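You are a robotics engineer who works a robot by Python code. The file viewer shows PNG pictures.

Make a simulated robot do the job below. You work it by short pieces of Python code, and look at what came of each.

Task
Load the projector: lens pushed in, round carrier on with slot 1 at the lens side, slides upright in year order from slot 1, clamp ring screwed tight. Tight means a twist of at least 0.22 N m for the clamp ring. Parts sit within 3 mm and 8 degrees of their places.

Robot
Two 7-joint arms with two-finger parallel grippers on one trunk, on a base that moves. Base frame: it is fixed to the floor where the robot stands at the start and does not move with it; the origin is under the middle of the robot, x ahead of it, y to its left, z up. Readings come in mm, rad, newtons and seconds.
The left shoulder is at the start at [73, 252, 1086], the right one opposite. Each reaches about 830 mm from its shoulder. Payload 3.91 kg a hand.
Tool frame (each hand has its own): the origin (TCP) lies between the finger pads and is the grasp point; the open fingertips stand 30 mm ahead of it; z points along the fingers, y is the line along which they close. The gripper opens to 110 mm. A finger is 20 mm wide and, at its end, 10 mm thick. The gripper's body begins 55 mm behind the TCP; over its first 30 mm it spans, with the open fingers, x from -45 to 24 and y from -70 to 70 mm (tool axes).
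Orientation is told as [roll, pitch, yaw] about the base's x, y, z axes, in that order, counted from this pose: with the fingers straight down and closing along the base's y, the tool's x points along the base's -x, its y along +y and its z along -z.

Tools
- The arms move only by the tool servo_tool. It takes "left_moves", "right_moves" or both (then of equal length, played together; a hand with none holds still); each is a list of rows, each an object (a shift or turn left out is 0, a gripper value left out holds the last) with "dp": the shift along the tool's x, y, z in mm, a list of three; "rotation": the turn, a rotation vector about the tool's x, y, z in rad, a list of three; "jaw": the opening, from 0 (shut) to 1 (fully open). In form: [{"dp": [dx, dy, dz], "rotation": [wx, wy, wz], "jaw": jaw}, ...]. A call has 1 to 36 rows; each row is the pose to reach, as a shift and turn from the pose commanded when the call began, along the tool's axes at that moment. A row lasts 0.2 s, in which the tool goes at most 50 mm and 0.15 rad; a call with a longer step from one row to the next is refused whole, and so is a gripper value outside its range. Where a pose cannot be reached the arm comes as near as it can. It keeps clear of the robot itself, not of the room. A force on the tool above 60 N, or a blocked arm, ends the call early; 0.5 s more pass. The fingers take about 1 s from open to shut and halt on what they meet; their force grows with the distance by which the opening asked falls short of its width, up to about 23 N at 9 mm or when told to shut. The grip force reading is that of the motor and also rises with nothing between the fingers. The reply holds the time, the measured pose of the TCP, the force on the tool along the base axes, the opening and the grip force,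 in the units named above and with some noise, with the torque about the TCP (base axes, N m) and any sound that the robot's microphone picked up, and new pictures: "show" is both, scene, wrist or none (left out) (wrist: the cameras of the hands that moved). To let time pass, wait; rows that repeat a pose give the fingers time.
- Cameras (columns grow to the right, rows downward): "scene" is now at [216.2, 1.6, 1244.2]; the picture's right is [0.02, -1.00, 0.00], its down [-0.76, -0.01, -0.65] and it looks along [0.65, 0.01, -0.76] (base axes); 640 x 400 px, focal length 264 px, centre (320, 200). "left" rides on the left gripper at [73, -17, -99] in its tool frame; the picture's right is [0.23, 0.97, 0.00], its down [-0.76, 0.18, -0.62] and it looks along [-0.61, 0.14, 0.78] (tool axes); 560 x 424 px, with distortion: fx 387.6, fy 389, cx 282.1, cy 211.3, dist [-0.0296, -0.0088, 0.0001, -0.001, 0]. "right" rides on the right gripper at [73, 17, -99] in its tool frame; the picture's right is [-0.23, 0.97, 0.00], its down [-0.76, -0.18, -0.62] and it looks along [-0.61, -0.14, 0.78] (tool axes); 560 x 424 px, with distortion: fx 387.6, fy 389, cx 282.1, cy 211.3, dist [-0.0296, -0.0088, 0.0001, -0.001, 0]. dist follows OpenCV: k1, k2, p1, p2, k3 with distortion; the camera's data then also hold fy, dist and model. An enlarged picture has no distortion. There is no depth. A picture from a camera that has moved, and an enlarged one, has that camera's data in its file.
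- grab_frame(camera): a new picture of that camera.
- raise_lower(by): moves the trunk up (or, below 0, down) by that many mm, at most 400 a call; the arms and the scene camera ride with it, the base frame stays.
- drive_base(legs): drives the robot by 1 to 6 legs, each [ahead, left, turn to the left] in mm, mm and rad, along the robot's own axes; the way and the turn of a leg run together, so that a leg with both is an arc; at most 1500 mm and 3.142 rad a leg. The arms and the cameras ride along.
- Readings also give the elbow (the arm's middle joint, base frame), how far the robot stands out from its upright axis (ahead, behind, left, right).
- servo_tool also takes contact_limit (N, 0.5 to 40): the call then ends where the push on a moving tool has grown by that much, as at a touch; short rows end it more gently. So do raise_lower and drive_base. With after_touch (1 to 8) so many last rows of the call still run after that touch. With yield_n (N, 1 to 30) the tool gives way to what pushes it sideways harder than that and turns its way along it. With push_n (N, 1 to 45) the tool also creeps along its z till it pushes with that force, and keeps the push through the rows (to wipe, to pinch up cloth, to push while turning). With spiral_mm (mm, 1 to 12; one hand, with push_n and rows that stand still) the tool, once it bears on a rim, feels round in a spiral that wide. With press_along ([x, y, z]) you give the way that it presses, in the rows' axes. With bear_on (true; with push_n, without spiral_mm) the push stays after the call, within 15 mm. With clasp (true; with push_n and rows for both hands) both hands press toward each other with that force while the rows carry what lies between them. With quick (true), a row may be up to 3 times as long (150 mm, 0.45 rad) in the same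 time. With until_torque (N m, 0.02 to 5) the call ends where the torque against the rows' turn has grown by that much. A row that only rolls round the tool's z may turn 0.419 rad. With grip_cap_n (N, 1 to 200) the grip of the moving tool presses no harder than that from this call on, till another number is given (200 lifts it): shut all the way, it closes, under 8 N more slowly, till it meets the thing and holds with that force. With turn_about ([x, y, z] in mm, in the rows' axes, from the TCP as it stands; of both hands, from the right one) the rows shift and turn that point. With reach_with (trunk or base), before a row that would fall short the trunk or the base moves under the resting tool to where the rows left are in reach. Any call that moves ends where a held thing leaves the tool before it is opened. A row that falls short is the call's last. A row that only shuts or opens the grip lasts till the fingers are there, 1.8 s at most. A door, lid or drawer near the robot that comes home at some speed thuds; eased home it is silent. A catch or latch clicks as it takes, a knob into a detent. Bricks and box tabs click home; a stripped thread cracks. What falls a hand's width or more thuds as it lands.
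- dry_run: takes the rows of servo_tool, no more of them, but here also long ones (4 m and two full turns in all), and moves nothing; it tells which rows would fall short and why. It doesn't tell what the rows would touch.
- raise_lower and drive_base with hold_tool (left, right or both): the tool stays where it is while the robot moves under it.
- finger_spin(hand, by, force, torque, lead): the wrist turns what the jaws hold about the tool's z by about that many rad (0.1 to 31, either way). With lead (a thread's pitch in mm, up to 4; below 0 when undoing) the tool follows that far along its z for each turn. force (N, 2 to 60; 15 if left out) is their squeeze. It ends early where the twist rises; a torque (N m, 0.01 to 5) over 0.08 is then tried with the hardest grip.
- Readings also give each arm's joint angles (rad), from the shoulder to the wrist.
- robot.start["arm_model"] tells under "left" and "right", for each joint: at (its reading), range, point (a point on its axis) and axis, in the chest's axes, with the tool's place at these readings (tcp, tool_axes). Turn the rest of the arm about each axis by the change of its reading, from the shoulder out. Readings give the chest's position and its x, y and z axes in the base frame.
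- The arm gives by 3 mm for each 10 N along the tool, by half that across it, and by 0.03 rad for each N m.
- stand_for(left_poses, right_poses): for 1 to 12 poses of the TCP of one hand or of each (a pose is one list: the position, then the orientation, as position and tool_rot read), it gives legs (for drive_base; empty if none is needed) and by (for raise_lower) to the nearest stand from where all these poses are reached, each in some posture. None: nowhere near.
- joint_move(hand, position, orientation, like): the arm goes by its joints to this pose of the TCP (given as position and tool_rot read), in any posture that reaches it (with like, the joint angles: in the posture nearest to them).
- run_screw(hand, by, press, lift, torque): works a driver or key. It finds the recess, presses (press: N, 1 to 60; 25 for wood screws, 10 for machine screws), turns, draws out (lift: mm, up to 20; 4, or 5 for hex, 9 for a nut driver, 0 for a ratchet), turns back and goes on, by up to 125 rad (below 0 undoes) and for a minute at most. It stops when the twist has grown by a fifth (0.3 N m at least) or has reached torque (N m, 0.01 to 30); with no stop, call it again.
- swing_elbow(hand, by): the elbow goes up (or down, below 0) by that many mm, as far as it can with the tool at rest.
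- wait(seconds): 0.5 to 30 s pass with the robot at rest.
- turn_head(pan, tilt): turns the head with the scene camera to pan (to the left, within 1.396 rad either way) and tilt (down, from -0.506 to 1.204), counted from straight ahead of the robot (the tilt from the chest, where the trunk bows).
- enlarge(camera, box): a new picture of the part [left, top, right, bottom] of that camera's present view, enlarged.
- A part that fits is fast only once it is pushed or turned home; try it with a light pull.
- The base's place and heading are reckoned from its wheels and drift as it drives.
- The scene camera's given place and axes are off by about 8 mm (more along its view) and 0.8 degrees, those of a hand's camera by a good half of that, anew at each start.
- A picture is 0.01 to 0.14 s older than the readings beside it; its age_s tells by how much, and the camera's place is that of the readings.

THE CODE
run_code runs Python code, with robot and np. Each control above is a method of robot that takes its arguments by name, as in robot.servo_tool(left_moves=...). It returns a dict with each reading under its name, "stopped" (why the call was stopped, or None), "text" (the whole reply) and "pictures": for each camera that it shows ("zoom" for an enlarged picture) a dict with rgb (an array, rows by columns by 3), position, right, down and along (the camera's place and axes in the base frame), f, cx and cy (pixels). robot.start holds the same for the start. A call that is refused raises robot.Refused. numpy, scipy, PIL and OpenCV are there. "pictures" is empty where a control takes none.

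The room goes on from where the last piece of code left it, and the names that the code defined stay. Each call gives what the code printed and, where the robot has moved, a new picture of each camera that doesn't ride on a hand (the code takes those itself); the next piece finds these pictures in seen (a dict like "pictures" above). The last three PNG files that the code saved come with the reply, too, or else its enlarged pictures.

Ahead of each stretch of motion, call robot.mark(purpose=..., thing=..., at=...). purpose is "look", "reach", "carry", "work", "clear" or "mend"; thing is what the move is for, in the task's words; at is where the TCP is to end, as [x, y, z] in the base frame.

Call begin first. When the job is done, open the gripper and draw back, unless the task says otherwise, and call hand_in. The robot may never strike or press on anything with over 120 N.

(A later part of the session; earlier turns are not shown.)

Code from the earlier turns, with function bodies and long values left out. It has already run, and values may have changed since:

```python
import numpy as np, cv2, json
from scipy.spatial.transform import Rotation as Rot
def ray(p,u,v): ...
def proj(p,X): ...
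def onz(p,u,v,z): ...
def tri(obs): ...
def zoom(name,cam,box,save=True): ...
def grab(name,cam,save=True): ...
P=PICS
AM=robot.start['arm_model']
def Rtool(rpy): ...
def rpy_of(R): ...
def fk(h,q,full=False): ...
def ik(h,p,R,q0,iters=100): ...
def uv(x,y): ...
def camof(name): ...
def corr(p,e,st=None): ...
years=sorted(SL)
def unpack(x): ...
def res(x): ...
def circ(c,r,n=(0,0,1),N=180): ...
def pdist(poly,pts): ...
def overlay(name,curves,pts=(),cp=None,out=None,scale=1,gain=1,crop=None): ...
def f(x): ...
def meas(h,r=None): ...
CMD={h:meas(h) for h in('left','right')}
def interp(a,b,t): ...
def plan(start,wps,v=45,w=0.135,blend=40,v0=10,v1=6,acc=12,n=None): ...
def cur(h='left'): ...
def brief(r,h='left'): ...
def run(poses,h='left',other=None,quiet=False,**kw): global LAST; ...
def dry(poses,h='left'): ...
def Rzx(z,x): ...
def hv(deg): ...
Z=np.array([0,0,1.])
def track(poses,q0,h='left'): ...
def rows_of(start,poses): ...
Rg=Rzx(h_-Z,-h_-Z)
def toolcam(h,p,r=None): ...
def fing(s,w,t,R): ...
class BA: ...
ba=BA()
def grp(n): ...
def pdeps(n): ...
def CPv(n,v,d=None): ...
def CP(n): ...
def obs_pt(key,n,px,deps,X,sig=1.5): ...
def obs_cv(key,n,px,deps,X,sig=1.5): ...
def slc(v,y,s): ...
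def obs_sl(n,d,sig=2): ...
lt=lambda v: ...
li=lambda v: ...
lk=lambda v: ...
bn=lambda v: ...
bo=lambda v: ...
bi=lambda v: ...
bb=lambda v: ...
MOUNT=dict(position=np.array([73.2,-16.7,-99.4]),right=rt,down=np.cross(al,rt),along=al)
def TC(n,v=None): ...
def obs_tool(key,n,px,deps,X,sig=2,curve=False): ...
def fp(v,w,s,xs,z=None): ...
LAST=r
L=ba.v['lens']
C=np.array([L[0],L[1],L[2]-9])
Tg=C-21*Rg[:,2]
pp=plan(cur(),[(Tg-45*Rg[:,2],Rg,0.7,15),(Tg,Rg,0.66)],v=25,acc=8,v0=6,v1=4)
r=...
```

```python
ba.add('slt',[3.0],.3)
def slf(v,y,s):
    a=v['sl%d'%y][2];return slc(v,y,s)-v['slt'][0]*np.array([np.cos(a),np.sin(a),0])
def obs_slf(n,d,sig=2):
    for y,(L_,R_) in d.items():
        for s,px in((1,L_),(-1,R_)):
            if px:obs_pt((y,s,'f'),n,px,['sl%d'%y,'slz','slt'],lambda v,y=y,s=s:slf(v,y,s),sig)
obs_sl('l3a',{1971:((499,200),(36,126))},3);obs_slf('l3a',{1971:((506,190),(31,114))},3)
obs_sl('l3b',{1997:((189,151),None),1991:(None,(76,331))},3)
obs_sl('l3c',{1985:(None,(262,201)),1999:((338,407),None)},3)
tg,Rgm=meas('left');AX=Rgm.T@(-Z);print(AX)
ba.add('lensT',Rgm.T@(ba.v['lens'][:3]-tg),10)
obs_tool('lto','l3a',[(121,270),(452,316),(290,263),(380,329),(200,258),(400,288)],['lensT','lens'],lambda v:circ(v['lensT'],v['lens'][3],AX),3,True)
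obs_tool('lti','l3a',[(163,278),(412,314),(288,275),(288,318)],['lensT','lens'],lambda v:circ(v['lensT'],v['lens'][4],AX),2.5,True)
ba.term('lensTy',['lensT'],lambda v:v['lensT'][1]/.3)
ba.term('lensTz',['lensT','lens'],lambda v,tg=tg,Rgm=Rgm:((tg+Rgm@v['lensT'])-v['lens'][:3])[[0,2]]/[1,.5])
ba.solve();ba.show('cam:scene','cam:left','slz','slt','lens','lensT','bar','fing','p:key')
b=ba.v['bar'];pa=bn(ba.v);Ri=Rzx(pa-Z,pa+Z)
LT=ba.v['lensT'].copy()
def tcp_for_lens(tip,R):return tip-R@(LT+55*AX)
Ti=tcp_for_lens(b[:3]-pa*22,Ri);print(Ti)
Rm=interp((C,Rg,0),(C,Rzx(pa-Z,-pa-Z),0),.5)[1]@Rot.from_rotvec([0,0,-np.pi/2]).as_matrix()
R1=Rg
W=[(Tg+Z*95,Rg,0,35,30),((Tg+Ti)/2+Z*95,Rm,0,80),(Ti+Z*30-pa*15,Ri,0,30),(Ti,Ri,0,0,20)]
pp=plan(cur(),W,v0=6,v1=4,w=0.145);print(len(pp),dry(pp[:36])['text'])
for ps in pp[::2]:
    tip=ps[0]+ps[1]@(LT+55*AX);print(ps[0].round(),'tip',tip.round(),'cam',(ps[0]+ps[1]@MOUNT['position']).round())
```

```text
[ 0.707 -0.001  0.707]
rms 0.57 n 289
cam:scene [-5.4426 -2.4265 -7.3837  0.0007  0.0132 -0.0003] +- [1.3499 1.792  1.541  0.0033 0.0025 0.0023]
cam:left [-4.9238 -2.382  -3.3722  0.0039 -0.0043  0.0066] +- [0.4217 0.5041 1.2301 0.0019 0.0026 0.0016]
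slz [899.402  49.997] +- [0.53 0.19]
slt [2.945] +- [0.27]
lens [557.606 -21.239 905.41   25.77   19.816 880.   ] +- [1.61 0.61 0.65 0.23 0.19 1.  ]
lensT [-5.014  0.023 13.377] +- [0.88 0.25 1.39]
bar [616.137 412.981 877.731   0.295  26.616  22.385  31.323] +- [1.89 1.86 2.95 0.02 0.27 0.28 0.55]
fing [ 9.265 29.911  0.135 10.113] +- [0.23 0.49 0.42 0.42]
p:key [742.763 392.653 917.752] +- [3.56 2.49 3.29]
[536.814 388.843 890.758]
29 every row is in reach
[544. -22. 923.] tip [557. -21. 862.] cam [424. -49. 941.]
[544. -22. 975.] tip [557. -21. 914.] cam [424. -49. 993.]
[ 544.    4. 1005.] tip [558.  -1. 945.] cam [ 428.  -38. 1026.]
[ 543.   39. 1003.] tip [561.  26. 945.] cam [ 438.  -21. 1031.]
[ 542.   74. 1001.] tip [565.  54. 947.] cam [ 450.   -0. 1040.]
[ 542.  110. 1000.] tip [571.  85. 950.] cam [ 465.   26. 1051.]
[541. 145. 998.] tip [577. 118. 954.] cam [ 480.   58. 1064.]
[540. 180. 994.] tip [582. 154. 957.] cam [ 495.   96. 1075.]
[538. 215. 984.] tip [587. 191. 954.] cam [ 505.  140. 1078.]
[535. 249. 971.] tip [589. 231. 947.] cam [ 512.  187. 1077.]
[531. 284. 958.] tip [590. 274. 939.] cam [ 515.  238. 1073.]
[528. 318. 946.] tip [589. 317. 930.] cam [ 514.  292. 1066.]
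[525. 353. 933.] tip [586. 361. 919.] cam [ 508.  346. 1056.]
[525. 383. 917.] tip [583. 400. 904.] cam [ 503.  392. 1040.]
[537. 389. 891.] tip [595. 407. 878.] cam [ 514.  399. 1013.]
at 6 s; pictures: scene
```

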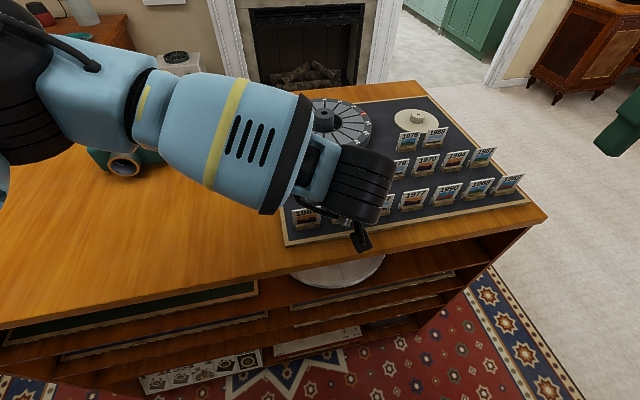

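```python
lat=np.cross(Z,pa)
TA=tcp_for_lens(b[:3]-pa*16-lat*58+Z*35,Ri)
W=[(Tg+Z*95,Rg,0,35,30),((Tg+TA)/2+Z*85,Rm,0,80),(TA,Ri,0)]
pp=plan(cur(),W,v0=6,v1=8,w=0.145);print(len(pp),dry(pp[:36])['text'])
robot.mark(purpose='carry',thing='lens',at=[float(x) for x in tcp_for_lens(b[:3],Ri)])
r=run(pp)
grab('l4','left');grab('s4','scene',False)
```

```text
28 every row is in reach
t 12.5 stop None pos [559.1, 336.8, 926.1] rot [-0.007, 0.788, -2.851] F [0.5, 0.2, -1.4] M [-0.01, 0.08, 0.01] w 51.3 g 22.9 
  q [1.955, 1.126, -1.466, 2.14, -2.416, 1.391, 1.375] elbow [242.2, 540.1, 1059.9] cmd err [-0.3  1.7  0.3]
  >> left joints allow a turn about the tool's z of: [4.712, -1.745]
at 12 s; pictures: scene, l4.png
```

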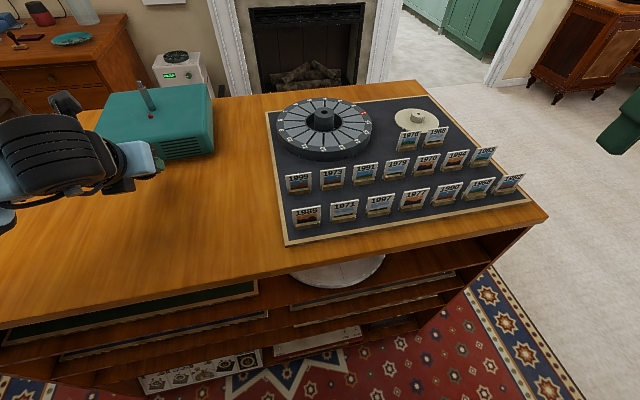

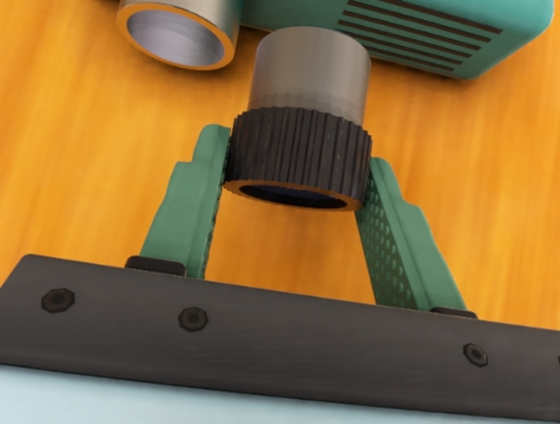

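```python
zoom('l4a','left',[105,0,255,100]);zoom('l4b','left',[200,15,400,220]);zoom('l4c','left',[325,0,560,100])
t,R=meas('left');print(toolcam('left',P['l4a']))
```

```text
(array([  75.216,  -16.969, -100.237]), array([[ 0.229, -0.761, -0.607],
       [ 0.973,  0.179,  0.144],
       [-0.001, -0.624,  0.782]]))
at 12 s; pictures: l4a.png, l4b.png, l4c.png
```

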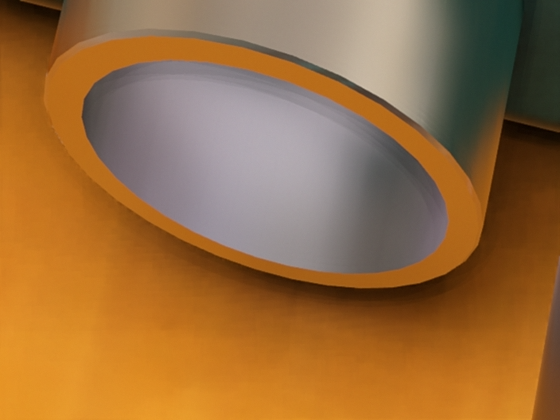

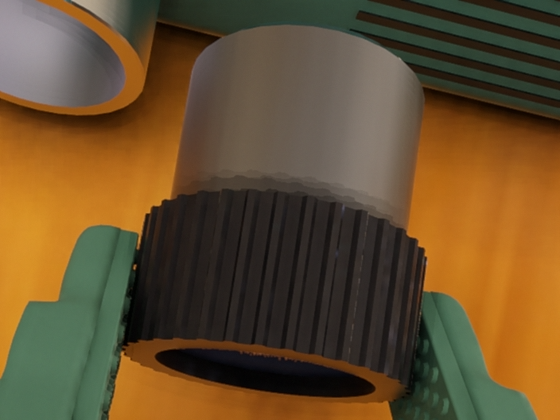

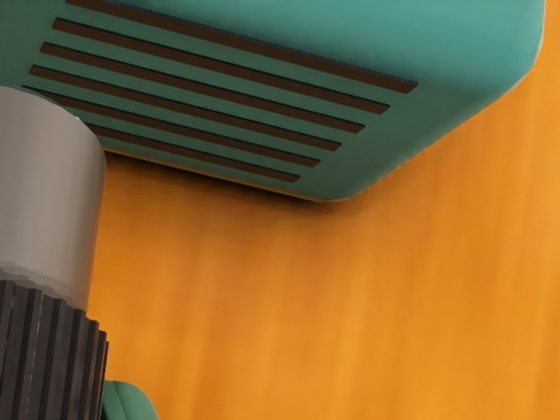

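```python
obs_cv('bo','l4a',[(44,95),(60,52),(140,36),(260,52),(350,89),(440,153),(483,225),(450,272),(360,288),(270,274),(170,235),(90,178)],['bar'],bo,2.5)
obs_cv('bi','l4a',[(82,115),(100,78),(165,60),(260,76),(350,113),(420,167),(448,220),(420,260),(345,273),(260,258),(170,219),(105,166)],['bar'],bi,2)
ba.add('vent',[31.4,-75,-150,20,-7.8])
def ventp(v,side,i):
    n=bn(v);l=np.cross(Z,n);d,y1,y2,z0,dz=v['vent'];return v['bar'][:3]+n*d+l*(y1 if side==0 else y2)+Z*(z0+i*dz)
for k in list(ba.T):
    if k[0] in('v1','v2','v3') or k in('ventlevel','baraxis'):del ba.T[k]
def obs_vent(n,side,pts,i0=0,sig=1.5):obs_pt(('vent',side),n,pts,['bar','vent'],lambda v:np.array([ventp(v,side,i0+i) for i in range(len(pts))]),sig)
obs_vent('l4c',1,[(415,87),(387,109),(362,128),(339,146),(318,163),(298,179)]);obs_vent('l4c',0,[(54,23),(42,48),(30,70)],1)
obs_vent('sp1',0,[(445,139),(455,158),(465,176),(475,193),(484,210),(493,226)]);obs_vent('sp2',1,[(517,377)])
obs_vent('lz1',0,[(232,146),(231,137),(230,128),(230,119),(229,110),(228,101)]);obs_vent('lz1',1,[(85,154),(86,145),(87,136),(88,127),(89,118),(90,109)])
ba.add('lensH',np.r_[ba.v['lensT'],0,0],[3,3,3,.03,.03]);ba.add('lensD',[22,55,23.5],[1,3,2])
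def lax(v):return Rot.from_rotvec(v['lensH'][3]*np.array([0,1.,0])+v['lensH'][4]*np.cross(AX,[0,1.,0])).as_matrix()@AX
def sil(n,v,c,ax,r,l0,l1,side):
    o=TC(n,v)['position']-c;o=o-ax*(o@ax);d=np.linalg.norm(o);e1=o/d;e2=np.cross(ax,e1);ca=r/d
    q=c+r*(ca*e1+side*np.sqrt(1-ca*ca)*e2);return np.array([q+ax*l0,q+ax*l1])
dl=['lensH','lens','lensD']
obs_tool('hi','l4b',[(156,356),(375,388),(270,357),(265,391),(200,349),(330,396)],dl,lambda v:circ(v['lensH'][:3],v['lens'][4],lax(v)),2,True)
obs_tool('ho','l4b',[(124,349),(409,391),(180,340),(270,346),(350,363),(370,402)],dl,lambda v:circ(v['lensH'][:3],v['lens'][3],lax(v)),3,True)
obs_tool('hk','l4b',[(165,203),(225,189),(290,193),(360,210),(410,237)],dl,lambda v:circ(v['lensH'][:3]+lax(v)*v['lensD'][2],v['lens'][3],lax(v)),3,True)
obs_tool('ht','l4b',[(200,55),(240,31),(290,25),(350,33),(400,58),(420,82)],dl,lambda v:circ(v['lensH'][:3]+lax(v)*v['lensD'][1],v['lensD'][0],lax(v)),2,True)
ba.solve()
v=ba.v
for sd_ in(1,-1):print(sd_,proj(TC('l4b'),sil('l4b',v,v['lensH'][:3],lax(v),v['lensD'][0],25,55,sd_)))
ba.show('cam:scene','cam:left','slz','lens','lensT','lensH','lensD','bar','vent','fing','p:key')
```

```text
rms 0.58 n 378
1 [[404.036 254.193]
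 [424.157  98.691]]
-1 [[167.927 220.163]
 [193.871  66.568]]
cam:scene [-3.7119 -2.6675 -8.852  -0.0002  0.0087 -0.0021] +- [1.2035 1.7139 1.29   0.0032 0.0019 0.0018]
cam:left [-5.5253 -2.642  -3.408   0.0036  0.0007  0.0071] +- [0.2792 0.4556 0.9314 0.0013 0.0013 0.0015]
slz [899.072  50.04 ] +- [0.49 0.18]
lens [557.313 -21.033 905.241  25.729  19.807 880.   ] +- [1.43 0.58 0.62 0.21 0.17 1.  ]
lensT [-4.684  0.041 13.31 ] +- [0.78 0.24 1.26]
lensH [-5.557  0.382 14.355  0.003 -0.004] +- [0.86 0.32 1.34 0.01 0.01]
lensD [21.814 54.311 24.006] +- [0.47 0.71 0.41]
bar [614.681 415.26  878.179   0.294  26.689  22.344  31.403] +- [0.66 0.47 1.23 0.   0.16 0.14 0.43]
vent [  31.71   -74.947 -150.042   21.19    -8.025] +- [0.54 0.32 0.49 0.69 0.08]
fing [ 9.319 30.129  0.272 10.122] +- [0.22 0.45 0.32 0.42]
p:key [740.958 394.688 918.694] +- [2.62 1.75 2.21]
at 12 s; pictures: none, as the robot has not moved
```

```python
obs_tool('hs1','l4b',[(409,225),(416,165),(424,100)],dl,lambda v:sil('l4b',v,v['lensH'][:3],lax(v),v['lensD'][0],20,60,1),1.5,True)
obs_tool('hs2','l4b',[(172,195),(181,135),(190,80)],dl,lambda v:sil('l4b',v,v['lensH'][:3],lax(v),v['lensD'][0],20,60,-1),1.5,True)
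ba.solve();ba.show('lensH','lensD','bar');v=ba.v
b=v['bar'].copy();pa=bn(v);lat=np.cross(Z,pa);LAX=lax(v);LTIP=v['lensH'][:3]+LAX*v['lensD'][1]
Ri=Rzx(pa-Z,pa+Z);Ri=Rot.align_vectors([pa],[Ri@LAX])[0].as_matrix()@Ri
def tcp_for_lens(tip,R):return tip-R@LTIP
TB=tcp_for_lens(b[:3]-pa*4,Ri);print(TB,rpy_of(Ri))
pp=plan(cur(),[(TB-pa*10,Ri,0,8),(TB,Ri,0)],v=20,acc=6,v0=5,v1=2)
r=run(pp+[pp[-1]])
def tool_from_cam(p):
    Rc=np.array([p['right'],p['down'],p['along']]).T;U,_,Vt=np.linalg.svd(Rc);Rc=U@Vt
    R=Rc@np.array([MOUNT['right'],MOUNT['down'],MOUNT['along']]);return p['position']-R@MOUNT['position'],R
p=zoom('l5a','left',[200,0,420,165]);t,R=tool_from_cam(p);print(t,rpy_of(R),t-TB)
tip=t+R@LTIP;print('tip rel',(tip-b[:3])@np.array([pa,lat,Z]).T)
overlay('l5a',[bo(v),bi(v),circ(tip,v['lensD'][0],R@LAX)])
zoom('s5a','scene',[70,125,177,192])
```

```text
rms 0.58 n 384
lensH [-5.541  0.404 14.32   0.002 -0.006] +- [0.86 0.32 1.34 0.01 0.  ]
lensD [21.945 54.198 23.997] +- [0.26 0.61 0.41]
bar [614.682 415.26  878.179   0.294  26.69   22.343  31.401] +- [0.66 0.47 1.23 0.   0.16 0.14 0.43]
[552.927 397.052 892.232] [ 0.     0.784 -2.855]
t 14.4 stop None pos [553.9, 398.4, 894.6] rot [-0.002, 0.785, -2.854] F [-0.1, 0.1, -0.9] M [-0.02, 0.05, -0.01] w 51.3 g 22.6 
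  q [1.864, 1.283, -1.473, 2.1, -2.45, 1.189, 1.292] elbow [193.1, 562.4, 1056.0] cmd err [1.  1.3 2.4]
  >> left joints allow a turn about the tool's z of: [4.538, -1.745]
[554.52  398.924 894.458] [ 0.     0.785 -2.853] [1.593 1.872 2.226]
tip rel [-1.911  1.47   2.319]
at 14 s; pictures: scene, l5a.png, ov_l5a.png, s5a.png
```

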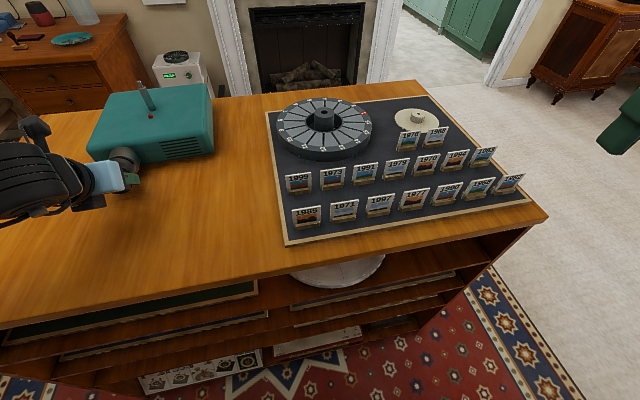

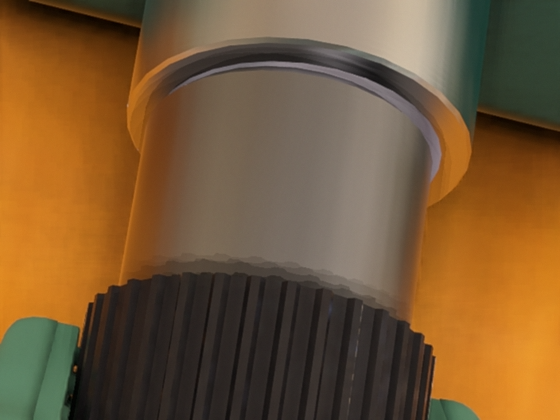

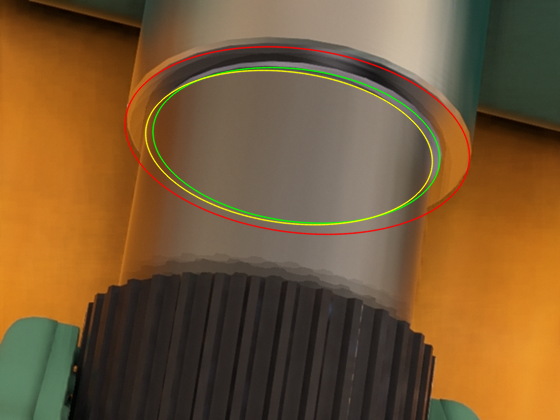

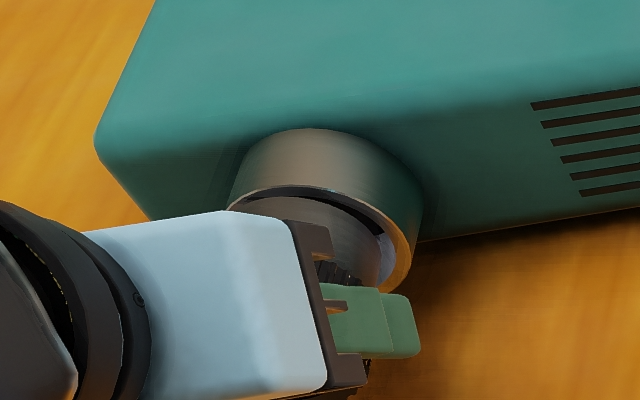

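```python
obs_cv('bo','l5a',[(127,112),(150,70),(210,45),(280,37),(360,50),(430,88),(471,150),(455,188)],['bar'],bo,2)
obs_cv('bi','l5a',[(180,80),(220,66),(280,60),(350,73),(410,106),(441,155)],['bar'],bi,2)
obs_tool('ht','l5a',[(165,98),(220,73),(280,68),(350,82),(410,120),(431,155)],dl,lambda v:circ(v['lensH'][:3]+lax(v)*v['lensD'][1],v['lensD'][0],lax(v)),2,True)
obs_cv('bo','s5a',[(240,195),(290,185),(350,197),(395,228),(412,262)],['bar'],bo,2)
obs_cv('bi','s5a',[(300,194),(350,207),(385,235),(399,265)],['bar'],bi,2)
obs_cv('lenstip','s5a',[(260,199),(300,200),(340,213),(370,238),(382,265)],dl,lambda v,t=t,R=R:circ(t+R@(v['lensH'][:3]+lax(v)*v['lensD'][1]),v['lensD'][0],R@lax(v)),2)
ba.solve();ba.show('cam:scene','cam:left','lensH','lensD','bar','slz');v=ba.v
b=v['bar'].copy();pa=bn(v);lat=np.cross(Z,pa);LAX=lax(v);LTIP=v['lensH'][:3]+LAX*v['lensD'][1]
tip=t+R@LTIP;print('tip rel',(tip-b[:3])@np.array([pa,lat,Z]).T, R@LAX,pa)
overlay('s5a',[bo(v),bi(v),circ(tip,v['lensD'][0],R@LAX)],scale=2,crop=(180,110,480,310),gain=1.5)
overlay('l5a',[bo(v),bi(v),circ(tip,v['lensD'][0],R@LAX)])
```

```text
rms 0.62 n 418
cam:scene [-4.0963 -2.9675 -8.2547 -0.0003  0.0092 -0.0015] +- [1.1939 1.666  1.2514 0.0031 0.0019 0.0017]
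cam:left [-5.372  -2.65   -3.0323  0.0034 -0.0002  0.0083] +- [0.2746 0.4519 0.9162 0.0013 0.0013 0.0015]
lensH [-5.104  0.271 13.548 -0.001 -0.005] +- [0.56 0.25 1.01 0.01 0.  ]
lensD [21.74  53.88  23.738] +- [0.15 0.34 0.33]
bar [615.431 415.273 877.794   0.291  26.805  22.409  31.304] +- [0.55 0.29 1.01 0.   0.12 0.11 0.42]
slz [899.052  50.012] +- [0.49 0.18]
tip rel [-3.192  1.731  3.404] [ 0.957  0.291 -0.001] [0.958 0.286 0.   ]
at 14 s; pictures: ov_s5a.png, ov_l5a.png
```

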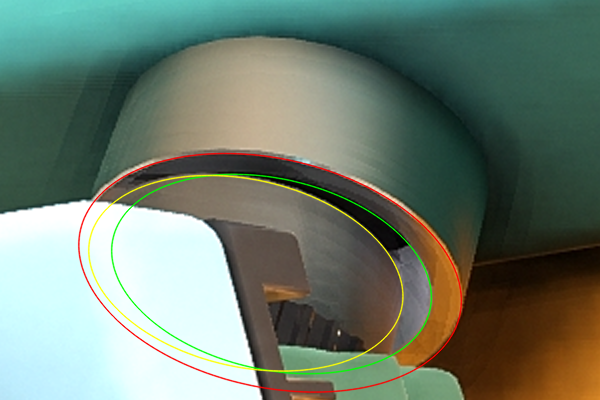

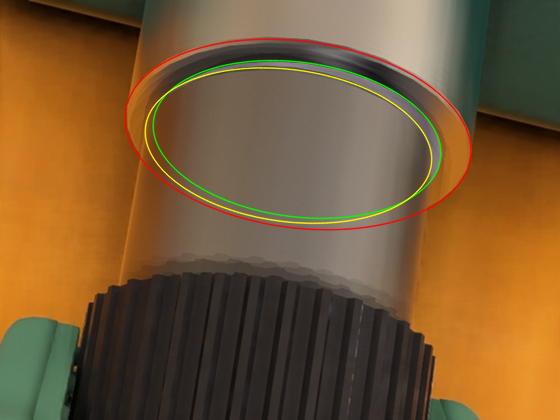

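```python
CMD['left']=(t,R)
Ri=Rot.align_vectors([pa],[R@LAX])[0].as_matrix()@R
T0=tcp_for_lens(b[:3],Ri)
pp=[(T0-pa*2.5,Ri,0),(T0-pa*1.5,Ri,0)]+[(T0+pa*d,Ri,0) for d in (0,2,4,7,10,14,18,22,25,27,29,30.5,32)]
robot.mark(purpose='work',thing='lens',at=[float(x) for x in T0+pa*30])
r=run(pp,contact_limit=6)
p=zoom('l6a','left',[180,0,440,195]);t,R=tool_from_cam(p);tip=t+R@LTIP;print('tip rel',(tip-b[:3])@np.array([pa,lat,Z]).T)
overlay('l6a',[bo(v),bi(v),circ(t+R@(v['lensH'][:3]+LAX*v['lensD'][2]),v['lens'][3],R@LAX)])
```

```text
t 17.7 stop None pos [584.3, 405.8, 889.4] rot [0.001, 0.786, -2.854] F [-3.0, -1.9, -0.7] M [0.02, 0.0, 0.03] w 51.3 g 22.8 
  q [1.881, 1.22, -1.496, 1.963, -2.431, 1.129, 1.243] elbow [213.0, 552.4, 1054.5] cmd err [-4.3 -1.8 -1.6]
  >> left joints allow a turn about the tool's z of: [4.538, -1.92]
tip rel [29.019 -0.514 -0.704]
at 18 s; pictures: scene, l6a.png, ov_l6a.png
```

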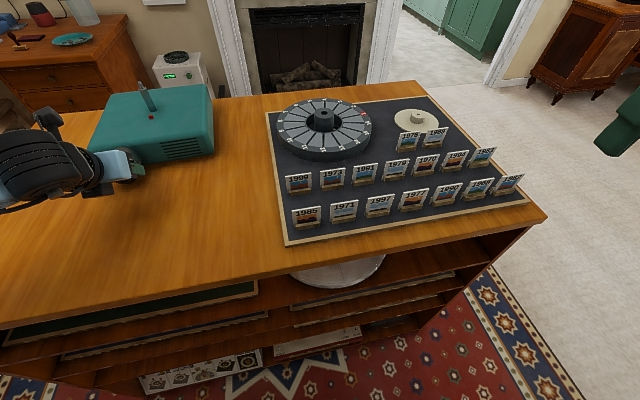

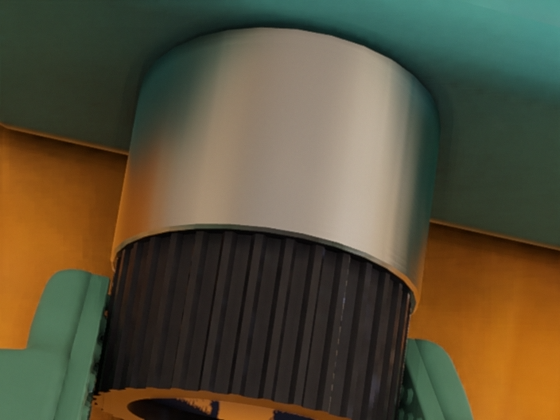

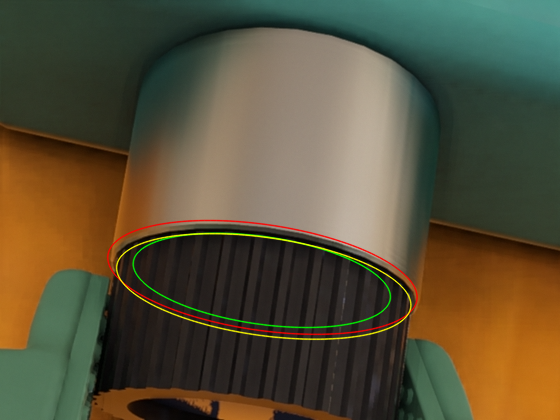

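```python
pc=CMD['left'][0].copy()
pp=[(pc+pa*d,Ri,0) for d in (1,2,3,3,3)]
r=run(pp,contact_limit=8)
p=zoom('l7a','left',[180,0,440,195]);t,R=tool_from_cam(p);tip=t+R@LTIP;print('tip rel',(tip-b[:3])@np.array([pa,lat,Z]).T)
overlay('l7a',[bo(v),bb(v),circ(t+R@(v['lensH'][:3]+LAX*v['lensD'][2]),v['lens'][3],R@LAX),circ(t+R@(v['lensH'][:3]),v['lens'][3],R@LAX)])
```

```text
t 18.9 stop None pos [584.4, 405.8, 889.5] rot [0.0, 0.783, -2.854] F [-10.8, -1.5, 0.1] M [-0.02, -0.01, 0.04] w 51.3 g 23.5 
  q [1.881, 1.216, -1.494, 1.96, -2.428, 1.131, 1.239] elbow [210.3, 552.8, 1055.4] cmd err [-7.1 -2.6 -1.5]
  >> left joints allow a turn about the tool's z of: [4.538, -1.92]
tip rel [29.074 -0.351 -2.341]
at 19 s; pictures: scene, l7a.png, ov_l7a.png
```

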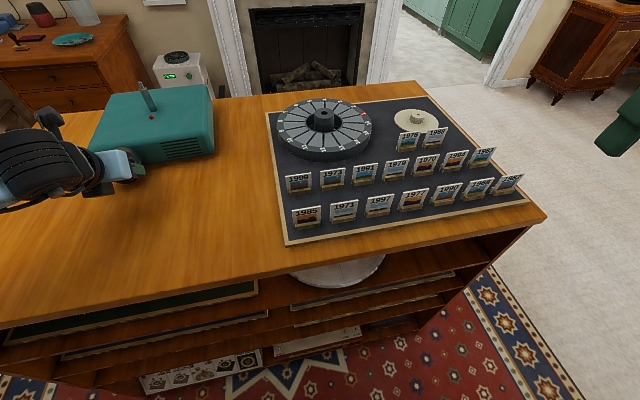

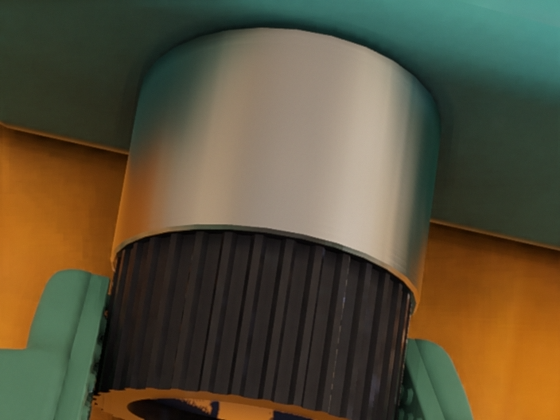

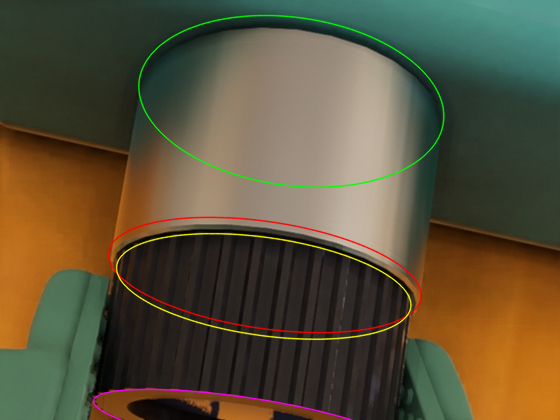

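```python
def shift(a,b_,box):
    A=cv2.cvtColor(P[a]['rgb'],cv2.COLOR_RGB2GRAY).astype(np.float32)[box[1]:box[3],box[0]:box[2]];B=cv2.cvtColor(P[b_]['rgb'],cv2.COLOR_RGB2GRAY).astype(np.float32)[box[1]:box[3],box[0]:box[2]]
    M=np.eye(2,3,dtype=np.float32);cc,M=cv2.findTransformECC(A,B,M,cv2.MOTION_TRANSLATION);return M[:,2].round(2),round(cc,3)
print(shift('l6a','l7a',(100,10,460,200)))
zoom('s7a','scene',[70,125,177,192],False);print(shift('s5a','s7a',(480,60,640,230)),P['s5a']['position'],P['s7a']['position'],P['s5a']['along']*1e3,P['s7a']['along']*1e3)
for n in('l6a','l7a'):print(P[n]['position'],P[n]['along']*1e3,tool_from_cam(P[n])[0],P[n]['age_s'])
print(LAST['text'])
pc=CMD['left'][0].copy()
r=run([(pc-pa*d,Ri,0) for d in (2,4,5.5,7,8,8,8)],contact_limit=14)
p=zoom('l8a','left',[180,0,440,195]);t,R=tool_from_cam(p);print(t,shift('l6a','l8a',(100,10,460,200)))
```

```text
(array([0.21, 0.18], dtype=float32), 0.999)
(array([5.  , 3.54], dtype=float32), 0.994) [ 216.8    1.7 1242.2] [ 214.9    1.5 1244.5] [ 650.9   12.7 -759.1] [ 651.6   13.  -758.4]
[ 563.5  417.  1012.4] [ 158.2 -102.6 -982.1] [585.988 406.131 890.361] 0.046
[ 564.1  416.9 1011.1] [ 154.3 -101.6 -982.8] [586.092 406.159 888.959] 0.047
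time_s: 18.9
left_position: [584.4, 405.8, 889.5]
left_tool_rot: [0.0, 0.783, -2.854]
left_wrist_force: [-10.8, -1.5, 0.1]
left_mean force: [-10.19, -1.64, -0.18]
left_moment: [-0.02, -0.01, 0.04]
left_gripper_width: 51.3
left_grasp_force: 23.5
left_joint angles: [1.881, 1.216, -1.494, 1.96, -2.428, 1.131, 1.239]
left_elbow: [210.3, 552.8, 1055.4]
right_position: [389.9, -294.3, 1141.4]
right_tool_rot: [0.0, 0.0, -0.002]
right_wrist_force: [-0.2, 0.7, -0.8]
right_mean force: [-0.33, 0.3, 0.17]
right_moment: [-0.02, -0.04, -0.03]
right_gripper_width: 110.1
right_grasp_force: 0.0
right_joint angles: [2.615, 1.03, -1.384, 1.969, 2.096, -2.016, 1.087]
right_elbow: [242.4, -523.3, 1188.9]
left joints allow a turn about the tool's z of: [4.538, -1.92]
trunk travel left (down, up): [-350.0, 164.0]
robot x, y, heading: [0.2, 2.6, -0.002]
stands out: [622.0, 307.0, 622.0, 593.0]
chest position: [54.7, -0.0, 1096.8]
chest axes: [[0.86, 0.0002, -0.5102], [-0.0001, 1.0, 0.0002], [0.5102, -0.0001, 0.86]]
head pan, tilt: [0.019, 0.862]
t 20.5 stop None pos [582.1, 405.1, 887.1] rot [0.002, 0.786, -2.856] F [0.3, -0.1, -0.3] M [0.01, -0.05, -0.01] w 51.3 g 22.4 
  q [1.876, 1.225, -1.491, 1.977, -2.435, 1.133, 1.246] elbow [211.2, 554.9, 1058.2] cmd err [-1.8 -1.1 -3.9]
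  >> left joints allow a turn about the tool's z of: [4.538, -1.92]
[584.306 406.788 888.85 ] (array([  3.02, -18.8 ], dtype=float32), 0.998)
at 21 s; pictures: scene, l8a.png
```

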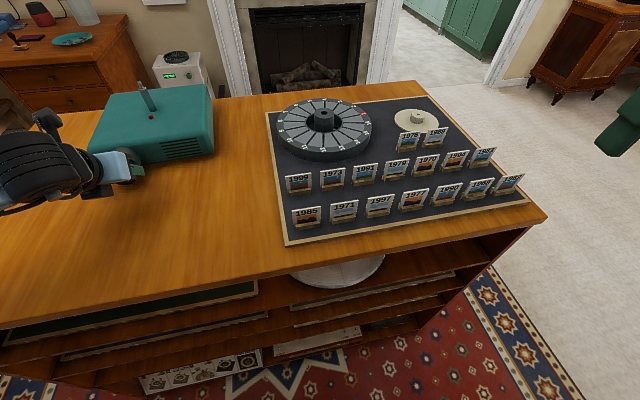

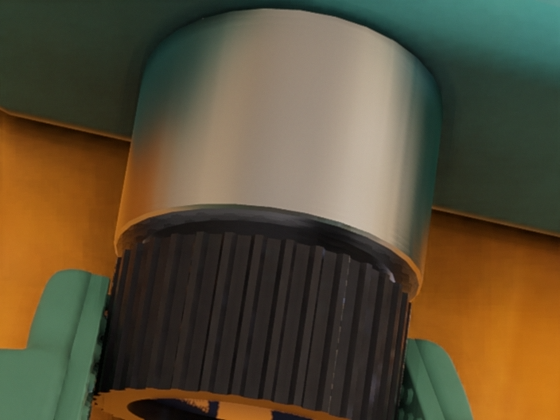

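```python
pc=CMD['left'][0].copy()
r=run([(pc+pa*d,Ri,0) for d in (2,4,6,8,9.5,11,12,13,13,13)],contact_limit=20)
p=zoom('l9a','left',[180,0,440,195]);t,R=tool_from_cam(p);print(t,shift('l6a','l9a',(100,10,460,200)))
zoom('s9a','scene',[70,125,177,192],False);print(shift('s5a','s9a',(480,60,640,230)),P['s9a']['position'])
zoom('l9b','left',[250,85,350,160])
```

```text
t 22.9 stop stopped in row 9 (left hand): the force on the tool changed by as much as was asked; the commanded pose now lies on the row's line, as far along as the tool got pos [587.1, 405.5, 888.9] rot [0.0, 0.773, -2.859] F [-5.5, -0.1, 1.7] M [-0.04, -0.03, -0.02] w 51.3 g 22.5 
  q [1.876, 1.213, -1.482, 1.951, -2.412, 1.134, 1.222] elbow [215.6, 556.1, 1055.9] cmd err [0. 0. 0.]
  >> left joints allow a turn about the tool's z of: [4.538, -1.92] | stopped in row 9 (left hand): the force on the tool changed by as much as was asked; the commanded pose now lies on the row's line, as far along as the tool got
[586.923 407.906 889.403] (array([ 1.63, 10.35], dtype=float32), 0.996)
(array([3.75, 3.87], dtype=float32), 0.998) [ 215.6    1.5 1244.5]
at 23 s; pictures: scene, l9a.png, l9b.png
```

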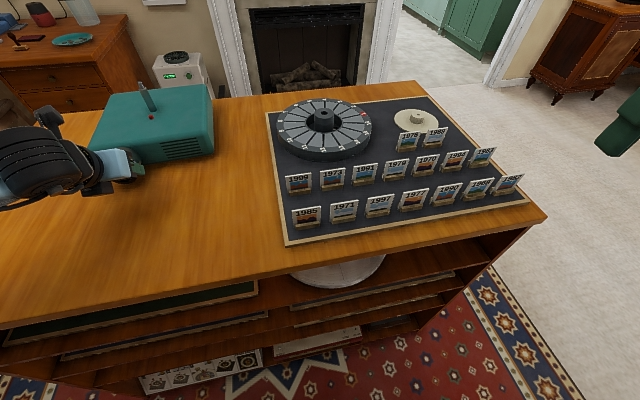

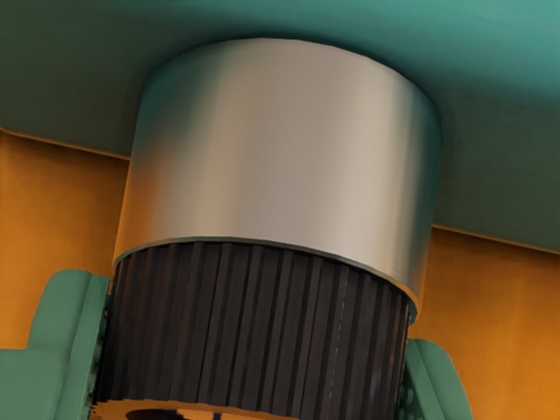

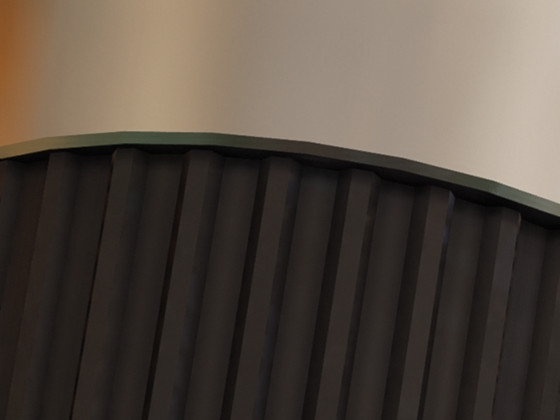

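```python
for n in list(ba.v):
    if n.startswith('pn:'):ba.pr[n]=(np.zeros(6),np.array([.6,.6,.6,.0015,.0015,.0015]))
def grp(n):
    p=P[n];g='pn:%s:%d:%s'%(camof(n),p.get('stand',0),'_'.join('%.1f'%x for x in p['position']))
    if g not in ba.v:ba.add(g,np.zeros(6),[.6,.6,.6,.0015,.0015,.0015])
    return g
# carrier: x,y,ztop(slot deck),yaw of slot 1 ; dims: R outer, r slot in, r slot out, r well, hub r, hub height over deck, bore r, deck height
ba.add('car0',[765,5,880,-1.2]);ba.add('carD',[105,45,90,41,21,22,6,30],20)
def cdir(yaw,k):return np.array([np.cos(yaw+(k-1)*np.pi/8),np.sin(yaw+(k-1)*np.pi/8),0])
def slotp(v,c,k,end):return v[c][:3]+cdir(v[c][3],k)*v['carD'][1+end]
def ccirc(v,c,i,dz=0):return circ(v[c][:3]+Z*dz,v['carD'][i])
def obs_slots(n,c,end,d,sig=2):
    ks=list(d);obs_pt(('slots',end),n,[d[k] for k in ks],[c,'carD'],lambda v:np.array([slotp(v,c,k,end) for k in ks]),sig)
obs_slots('sc1','car0',1,{1:(532,124),2:(476,81),3:(407,56),4:(327,47),5:(248,54),6:(177,78),7:(120,118),8:(92,161),9:(103,214),10:(148,262),11:(226,297),12:(319,310),13:(413,300),14:(492,268),15:(542,221),16:(555,171)},2.5)
obs_slots('sc1','car0',0,{12:(320,233),13:(366,228),14:(405,215),15:(430,194),16:(436,169),11:(276,227),10:(239,213),9:(216,191),8:(212,163),7:(223,139)},2.5)
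obs_slots('l1c','car0',1,{12:(325,180),13:(212,161),14:(103,155),11:(420,210),10:(473,241),15:(37,166)},3)
obs_slots('lc','car0',1,{12:(68,98),11:(146,128)},2.5)
obs_slots('rz2','car0',1,{12:(412,319),13:(355,335),14:(311,362),15:(284,392)},2.5)
obs_cv('cout','sc1',[(52,185),(80,112),(180,50),(325,29),(470,52),(570,115),(596,188),(540,283),(320,340),(110,283)],['car0','carD'],lambda v:ccirc(v,'car0',0),2.5)
obs_cv('cwell','sc1',[(220,168),(427,170),(322,226),(260,215),(385,214)],['car0','carD'],lambda v:ccirc(v,'car0',3),2)
obs_cv('cwell','l1c',[(150,211),(353,244),(200,201),(300,214)],['car0','carD'],lambda v:ccirc(v,'car0',3),2.5)
hub=lambda v,c,i:ccirc(v,c,i,v['carD'][5])
obs_cv('chub','sc1',[(267,114),(381,115),(324,84),(324,146)],['car0','carD'],lambda v:hub(v,'car0',4),2)
obs_cv('cbore','sc1',[(304,113),(344,113),(324,102),(324,124)],['car0','carD'],lambda v:hub(v,'car0',6),1.5)
obs_cv('chub','l1c',[(189,278),(297,294),(243,296),(243,275)],['car0','carD'],lambda v:hub(v,'car0',4),2)
obs_cv('cbore','l1c',[(224,284),(262,289)],['car0','carD'],lambda v:hub(v,'car0',6),2)
ba.solve();ba.show('car0','carD','slz','bar','p:key');v=ba.v
c=CP('sp2');key=v['p:key']
zt_=key[2]-4
base=onz(c,258,207,zt_);print('spindle base',base,base-key)
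def onvert(c,u,v_,xy):
    o,d=ray(c,u,v_);s=((np.array(xy)-o[:2])@d[:2])/(d[:2]@d[:2]);return o+d*s
for px in[(196,81),(174,40)]:print(onvert(c,*px,base[:2]))
c=CP('s1b');zt0=v['slz'][0]-50
for z in(zt0+3,):print([onz(c,*px,z) for px in[(93,165),(485,215),(245,81),(350,298)]])
ctr=(onz(c,93,165,zt0+3)+onz(c,485,215,zt0+3))/2;print(ctr,onvert(c,305,128,ctr[:2]))
c=CP('s0');print([uv(*onz(c,*px,zt0-4)[:2]) for px in[(0,323),(547,218),(415,80),(41,115)]])
c=CP('sc1');print('keyhole',onz(c,395,205,zt0+3),onz(c,395,205,zt0+3)-v['car0'][:3])
zoom('sc2','scene',[305,100,355,135])
```

```text
rms 0.6 n 527
car0 [789.03    0.437 879.296  -1.191] +- [1.4  0.64 0.81 0.  ]
carD [118.723  49.299 100.2    44.873  24.065  25.217   8.505  30.   ] +- [ 0.59  0.43  0.43  0.43  0.44  0.37  0.37 20.  ]
slz [899.122  50.004] +- [0.63 0.19]
bar [615.745 414.995 878.49    0.289  26.833  22.433  31.268] +- [0.71 0.49 1.12 0.   0.14 0.12 0.43]
p:key [741.892 394.091 919.458] +- [2.64 1.77 2.14]
spindle base [774.996 404.3   915.458] [33.104 10.209 -4.   ]
[775.528 403.545 966.384]
[775.372 403.766 981.778]
[array([ 852.874, -192.042,  852.122]), array([ 828.576, -305.288,  852.122]), array([ 902.672, -249.233,  852.122]), array([ 785.447, -254.407,  852.122])]
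[ 840.725 -248.665  852.122] [ 840.889 -248.258  872.842]
[array([415.966, 379.996]), array([ 413.749, -537.829]), array([1002.519, -543.399]), array([1012.64 ,  571.074])]
keyhole [800.508 -32.52  852.122] [ 11.479 -32.957 -27.173]
at 23 s; pictures: sc2.png
```

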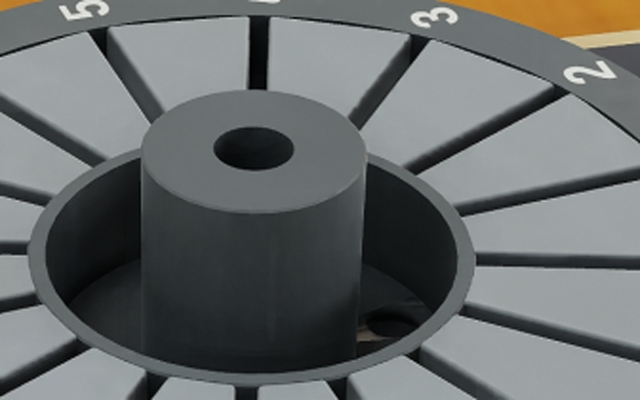

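```python
TA_=np.radians(12.7);U_=hv(12.7);V_=hv(102.7)
def Rv(camdeg,tilt=0):
    x=hv(camdeg);R=Rzx(-Z,x);return R@Rot.from_rotvec([0,np.radians(tilt),0]).as_matrix()
def to_stand(ps,st):
    Rz=Rot.from_euler('z',-st[2]).as_matrix();return (Rz@(ps[0]-np.array([st[0],st[1],0])),Rz@ps[1])+tuple(ps[2:])
SP=np.array([775.2,404,915.5]);PHI1=196.6
def stand(u,v_,hd):p=U_*u+V_*v_;return np.array([p[0],p[1],np.radians(hd)])
def stand_sh(us,vs,hd):
    p=U_*us+V_*vs-hv(hd)*75-hv(hd+90)*252;return np.array([p[0],p[1],np.radians(hd)])
qn=np.array([2.3,0.6,-1.6,1.5,-1.5,1.55,0.])
def ik7(ps,st):
    p,R=to_stand(ps,st)[:2];rg=AM['left']['range'][6];AM['left']['range'][6]=[-9,9]
    q,ok=ik('left',p,R,qn,200);AM['left']['range'][6]=rg;q[6]=(q[6]+np.pi)%(2*np.pi)-np.pi
    return q,ok,fk('left',q,True)[2][3]
st=stand_sh(355,90,-50);print(st,uv(*st[:2]))
for k,y in enumerate(years,1):
    s=v['sl%d'%y];p=np.r_[s[:2],915];q,ok,el=ik7((p,Rv(102.7)),st)
    ph=PHI1+22.5*(k-1);p2=SP+hv(ph)*75+Z*70;q2,ok2,el2=ik7((p2,Rv(ph)),st)
    print(y,ok,q.round(2),el.round(),'| slot',k,ok2,q2.round(2))
```

```text
[85.276 61.314 -0.873] [96.883 40.56 ]
1968 True [ 2.16  0.46 -1.6   1.4  -1.52  1.58 -2.67] [ 387.  372. 1101.] | slot 1 True [ 2.36  2.2  -1.37  1.81 -1.63  2.   -2.4 ]
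1970 True [ 2.16  0.74 -1.6   1.58 -1.53  1.58 -2.78] [ 341.  455. 1100.] | slot 2 True [ 2.25  2.15 -1.35  1.81 -1.57  1.92 -1.94]
1971 True [ 2.13  1.18 -1.52  2.45 -1.51  1.61 -2.35] [ 229.  548. 1091.] | slot 3 True [ 2.19  2.07 -1.34  1.75 -1.55  1.88 -1.52]
1973 True [ 2.17  1.34 -1.57  2.27 -1.52  1.61 -2.68] [ 180.  569. 1092.] | slot 4 True [ 2.14  1.99 -1.32  1.65 -1.56  1.85 -1.14]
1976 True [ 2.16  0.78 -1.6   1.35 -1.54  1.59 -3.04] [ 333.  464. 1099.] | slot 5 True [ 2.43  1.9  -1.48  1.51 -1.71  1.96 -0.82]
1977 True [ 2.17  0.82 -1.59  2.   -1.52  1.58 -2.44] [ 324.  474. 1101.] | slot 6 True [ 2.44  1.84 -1.49  1.36 -1.75  1.94 -0.53]
1979 True [ 2.17  0.94 -1.59  1.85 -1.53  1.59 -2.71] [ 296.  502. 1099.] | slot 7 True [ 2.44  1.79 -1.48  1.21 -1.8   1.93 -0.25]
1982 True [ 2.15  0.23 -1.6   0.98 -1.52  1.58 -2.86] [ 406.  298. 1100.] | slot 8 True [ 2.62  1.77 -1.57  1.09 -1.91  1.96  0.02]
1983 True [ 2.15  0.25 -1.6   0.76 -1.53  1.59 -3.12] [ 405.  307. 1099.] | slot 9 True [ 2.29  1.79 -1.34  1.02 -1.83  1.9   0.34]
1985 False [ 1.99  1.38 -1.35  2.51 -1.46  1.65 -2.43] [ 169.  573. 1081.] | slot 10 True [ 2.5   1.82 -1.42  1.02 -1.96  1.96  0.66]
1988 True [ 2.15  0.53 -1.6   0.97 -1.53  1.59  3.1 ] [ 377.  395. 1099.] | slot 11 True [ 2.33  1.91 -1.32  1.09 -1.86  1.93  1.06]
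1990 True [ 2.17  0.65 -1.59  1.73 -1.52  1.58 -2.54] [ 359.  428. 1102.] | slot 12 True [ 2.44  1.99 -1.35  1.21 -1.91  2.    1.47]
1991 True [ 2.18  1.13 -1.59  2.08 -1.52  1.59 -2.67] [ 244.  540. 1097.] | slot 13 True [ 2.39  2.09 -1.33  1.36 -1.83  2.01  1.93]
1994 True [ 2.16  0.53 -1.6   1.24 -1.53  1.58 -2.9 ] [ 377.  394. 1100.] | slot 14 True [ 2.36  2.17 -1.33  1.51 -1.76  2.01  2.41]
1997 True [ 2.18  0.99 -1.58  2.23 -1.51  1.58 -2.38] [ 282.  514. 1100.] | slot 15 True [ 2.35  2.22 -1.34  1.65 -1.7   2.01  2.9 ]
1999 True [ 2.15  1.57 -1.53  2.44 -1.51  1.62 -2.75] [ 105.  585. 1088.] | slot 16 True [ 2.27  2.24 -1.33  1.75 -1.61  1.95 -2.88]
at 23 s; pictures: none, as the robot has not moved
```

```python
def yawpath(p0,c0,p1,c1,t0=0,t1=0,n=6):
    return [(p0+(p1-p0)*s,Rv(c0+(c1-c0)*s,t0+(t1-t0)*s)) for s in np.linspace(0,1,n+1)[1:]]
def cyc_test(st,dz,y,k,cp,cs,tilt=0):
    s=v['sl%d'%y];p=np.r_[s[:2],911];ph=PHI1+22.5*(k-1);p2=SP+hv(ph)*75+Z*65
    hd=np.degrees(st[2])
    pn_=np.array([450,400,1050.]);pre=[(CMD['left'][0]+Z*100,CMD['left'][1]),(pn_,Rv(17))]
    Rz=Rot.from_euler('z',st[2]).as_matrix();pw=Rz@(pn_+Z*dz)+np.r_[st[:2],0]
    W=yawpath(pw,17+hd,p+Z*80,cp,0,tilt)+[(p,Rv(cp,tilt)),(p+Z*80,Rv(cp,tilt))]+yawpath(p+Z*80,cp,p2+Z*75,cs,tilt,tilt,8)+[(p2,Rv(cs,tilt))]
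    W=pre+[to_stand((a-Z*dz,b_),st) for a,b_ in W]
    return dry(W)['text']
for us,vs,hd,dz in[(355,90,-55,0),(355,90,-55,90),(350,100,-60,90)]:
    st=stand_sh(us,vs,hd);print('stand',us,vs,hd,dz,st,uv(*st[:2]))
    for y,k in[(1985,10),(1999,16),(1971,3),(1983,9),(1982,8),(1988,11)]:
        ph=PHI1+22.5*(k-1);cs=(ph+180+90)%180-90
        print(y,cyc_test(st,dz,y,k,-77.3,cs)[:230])
```

```text
stand 355 90 -55 0 [77.084 82.739 -0.96 ] [93.721 63.278]
1985 left hand would fall short: row 8, 9, 10, 11 (row 8: joint 4 at its end (1 is at the shoulder); short by 16.0 mm and 0.052 rad; another posture of the arm reaches the last pose; with reach_with the robot looks for a place from whi
1999 every row is in reach
1971 every row is in reach
1983 every row is in reach
1982 every row is in reach
1988 every row is in reach
stand 355 90 -55 90 [77.084 82.739 -0.96 ] [93.721 63.278]
1985 left hand would fall short: row 8, 9, 10, 11, 12 (row 8: joint 4 at its end (1 is at the shoulder); short by 42.0 mm and 0.122 rad; another posture of the arm reaches the last pose; with reach_with the robot looks for a place from
1999 every row is in reach
1971 every row is in reach
1983 every row is in reach
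1982 every row is in reach
1988 every row is in reach
stand 350 100 -60 90 [ 63.714 113.452  -1.047] [87.602 96.211]
1985 left hand would fall short: row 8, 9, 10, 11, 12 (row 8: joint 4 at its end (1 is at the shoulder); short by 30.0 mm and 0.07 rad; another posture of the arm reaches the last pose; with reach_with the robot looks for a place from 
1999 every row is in reach
1971 every row is in reach
1983 every row is in reach
1982 every row is in reach
1988 every row is in reach
at 23 s; pictures: scene
```

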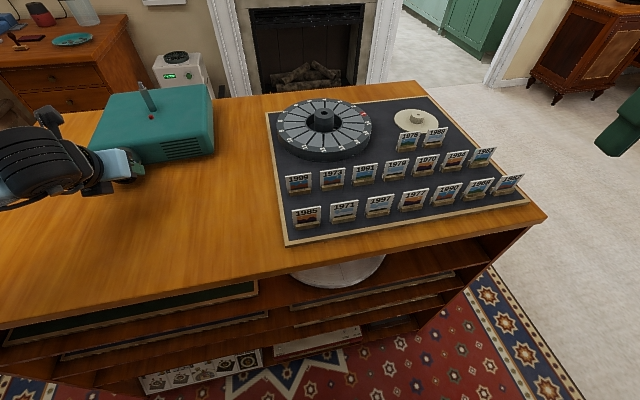

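```python
p0,Rc=CMD['left']
PH=np.array([645,275,1075.]);RH=Rv(-122)
pp=[(p0,Rc,0.55),(p0-Rc[:,2]*2,Rc,0.63)]+plan((p0-Rc[:,2]*2,Rc,0.63),[(p0-Rc[:,2]*75,Rc,0.63,30),(PH,RH,0.63)],w=0.145)
print(len(pp),dry(pp)['text'])
q=dict(P['l4']);q.update(position=PH+RH@MOUNT['position'],right=RH@MOUNT['right'],down=RH@MOUNT['down'],along=RH@MOUNT['along'])
print(proj(q,[SP,SP+Z*66,v['p:key'],v['bar'][:3]]))
robot.mark(purpose='clear',thing='lens',at=[float(x) for x in PH])
r=run(pp)
grab('l10','left');zoom('s10a','scene',[85,120,192,187])
```

```text
23 every row is in reach
[[191.634 239.29 ]
 [176.261 297.278]
 [220.038 225.282]
 [360.954 178.711]]
t 28.3 stop None pos [644.9, 275.7, 1074.5] rot [0.005, -0.001, 1.014] F [-0.5, 0.0, 0.4] M [0.0, -0.07, -0.01] w 69.7 g 0.0 
  q [2.346, 0.475, -1.445, 0.915, -1.543, 1.895, -1.67] elbow [371.2, 374.2, 1166.9] cmd err [-0.1  0.7 -0.5]
  >> left joints allow a turn about the tool's z of: [1.222, -4.712]
at 28 s; pictures: scene, l10.png, s10a.png
```

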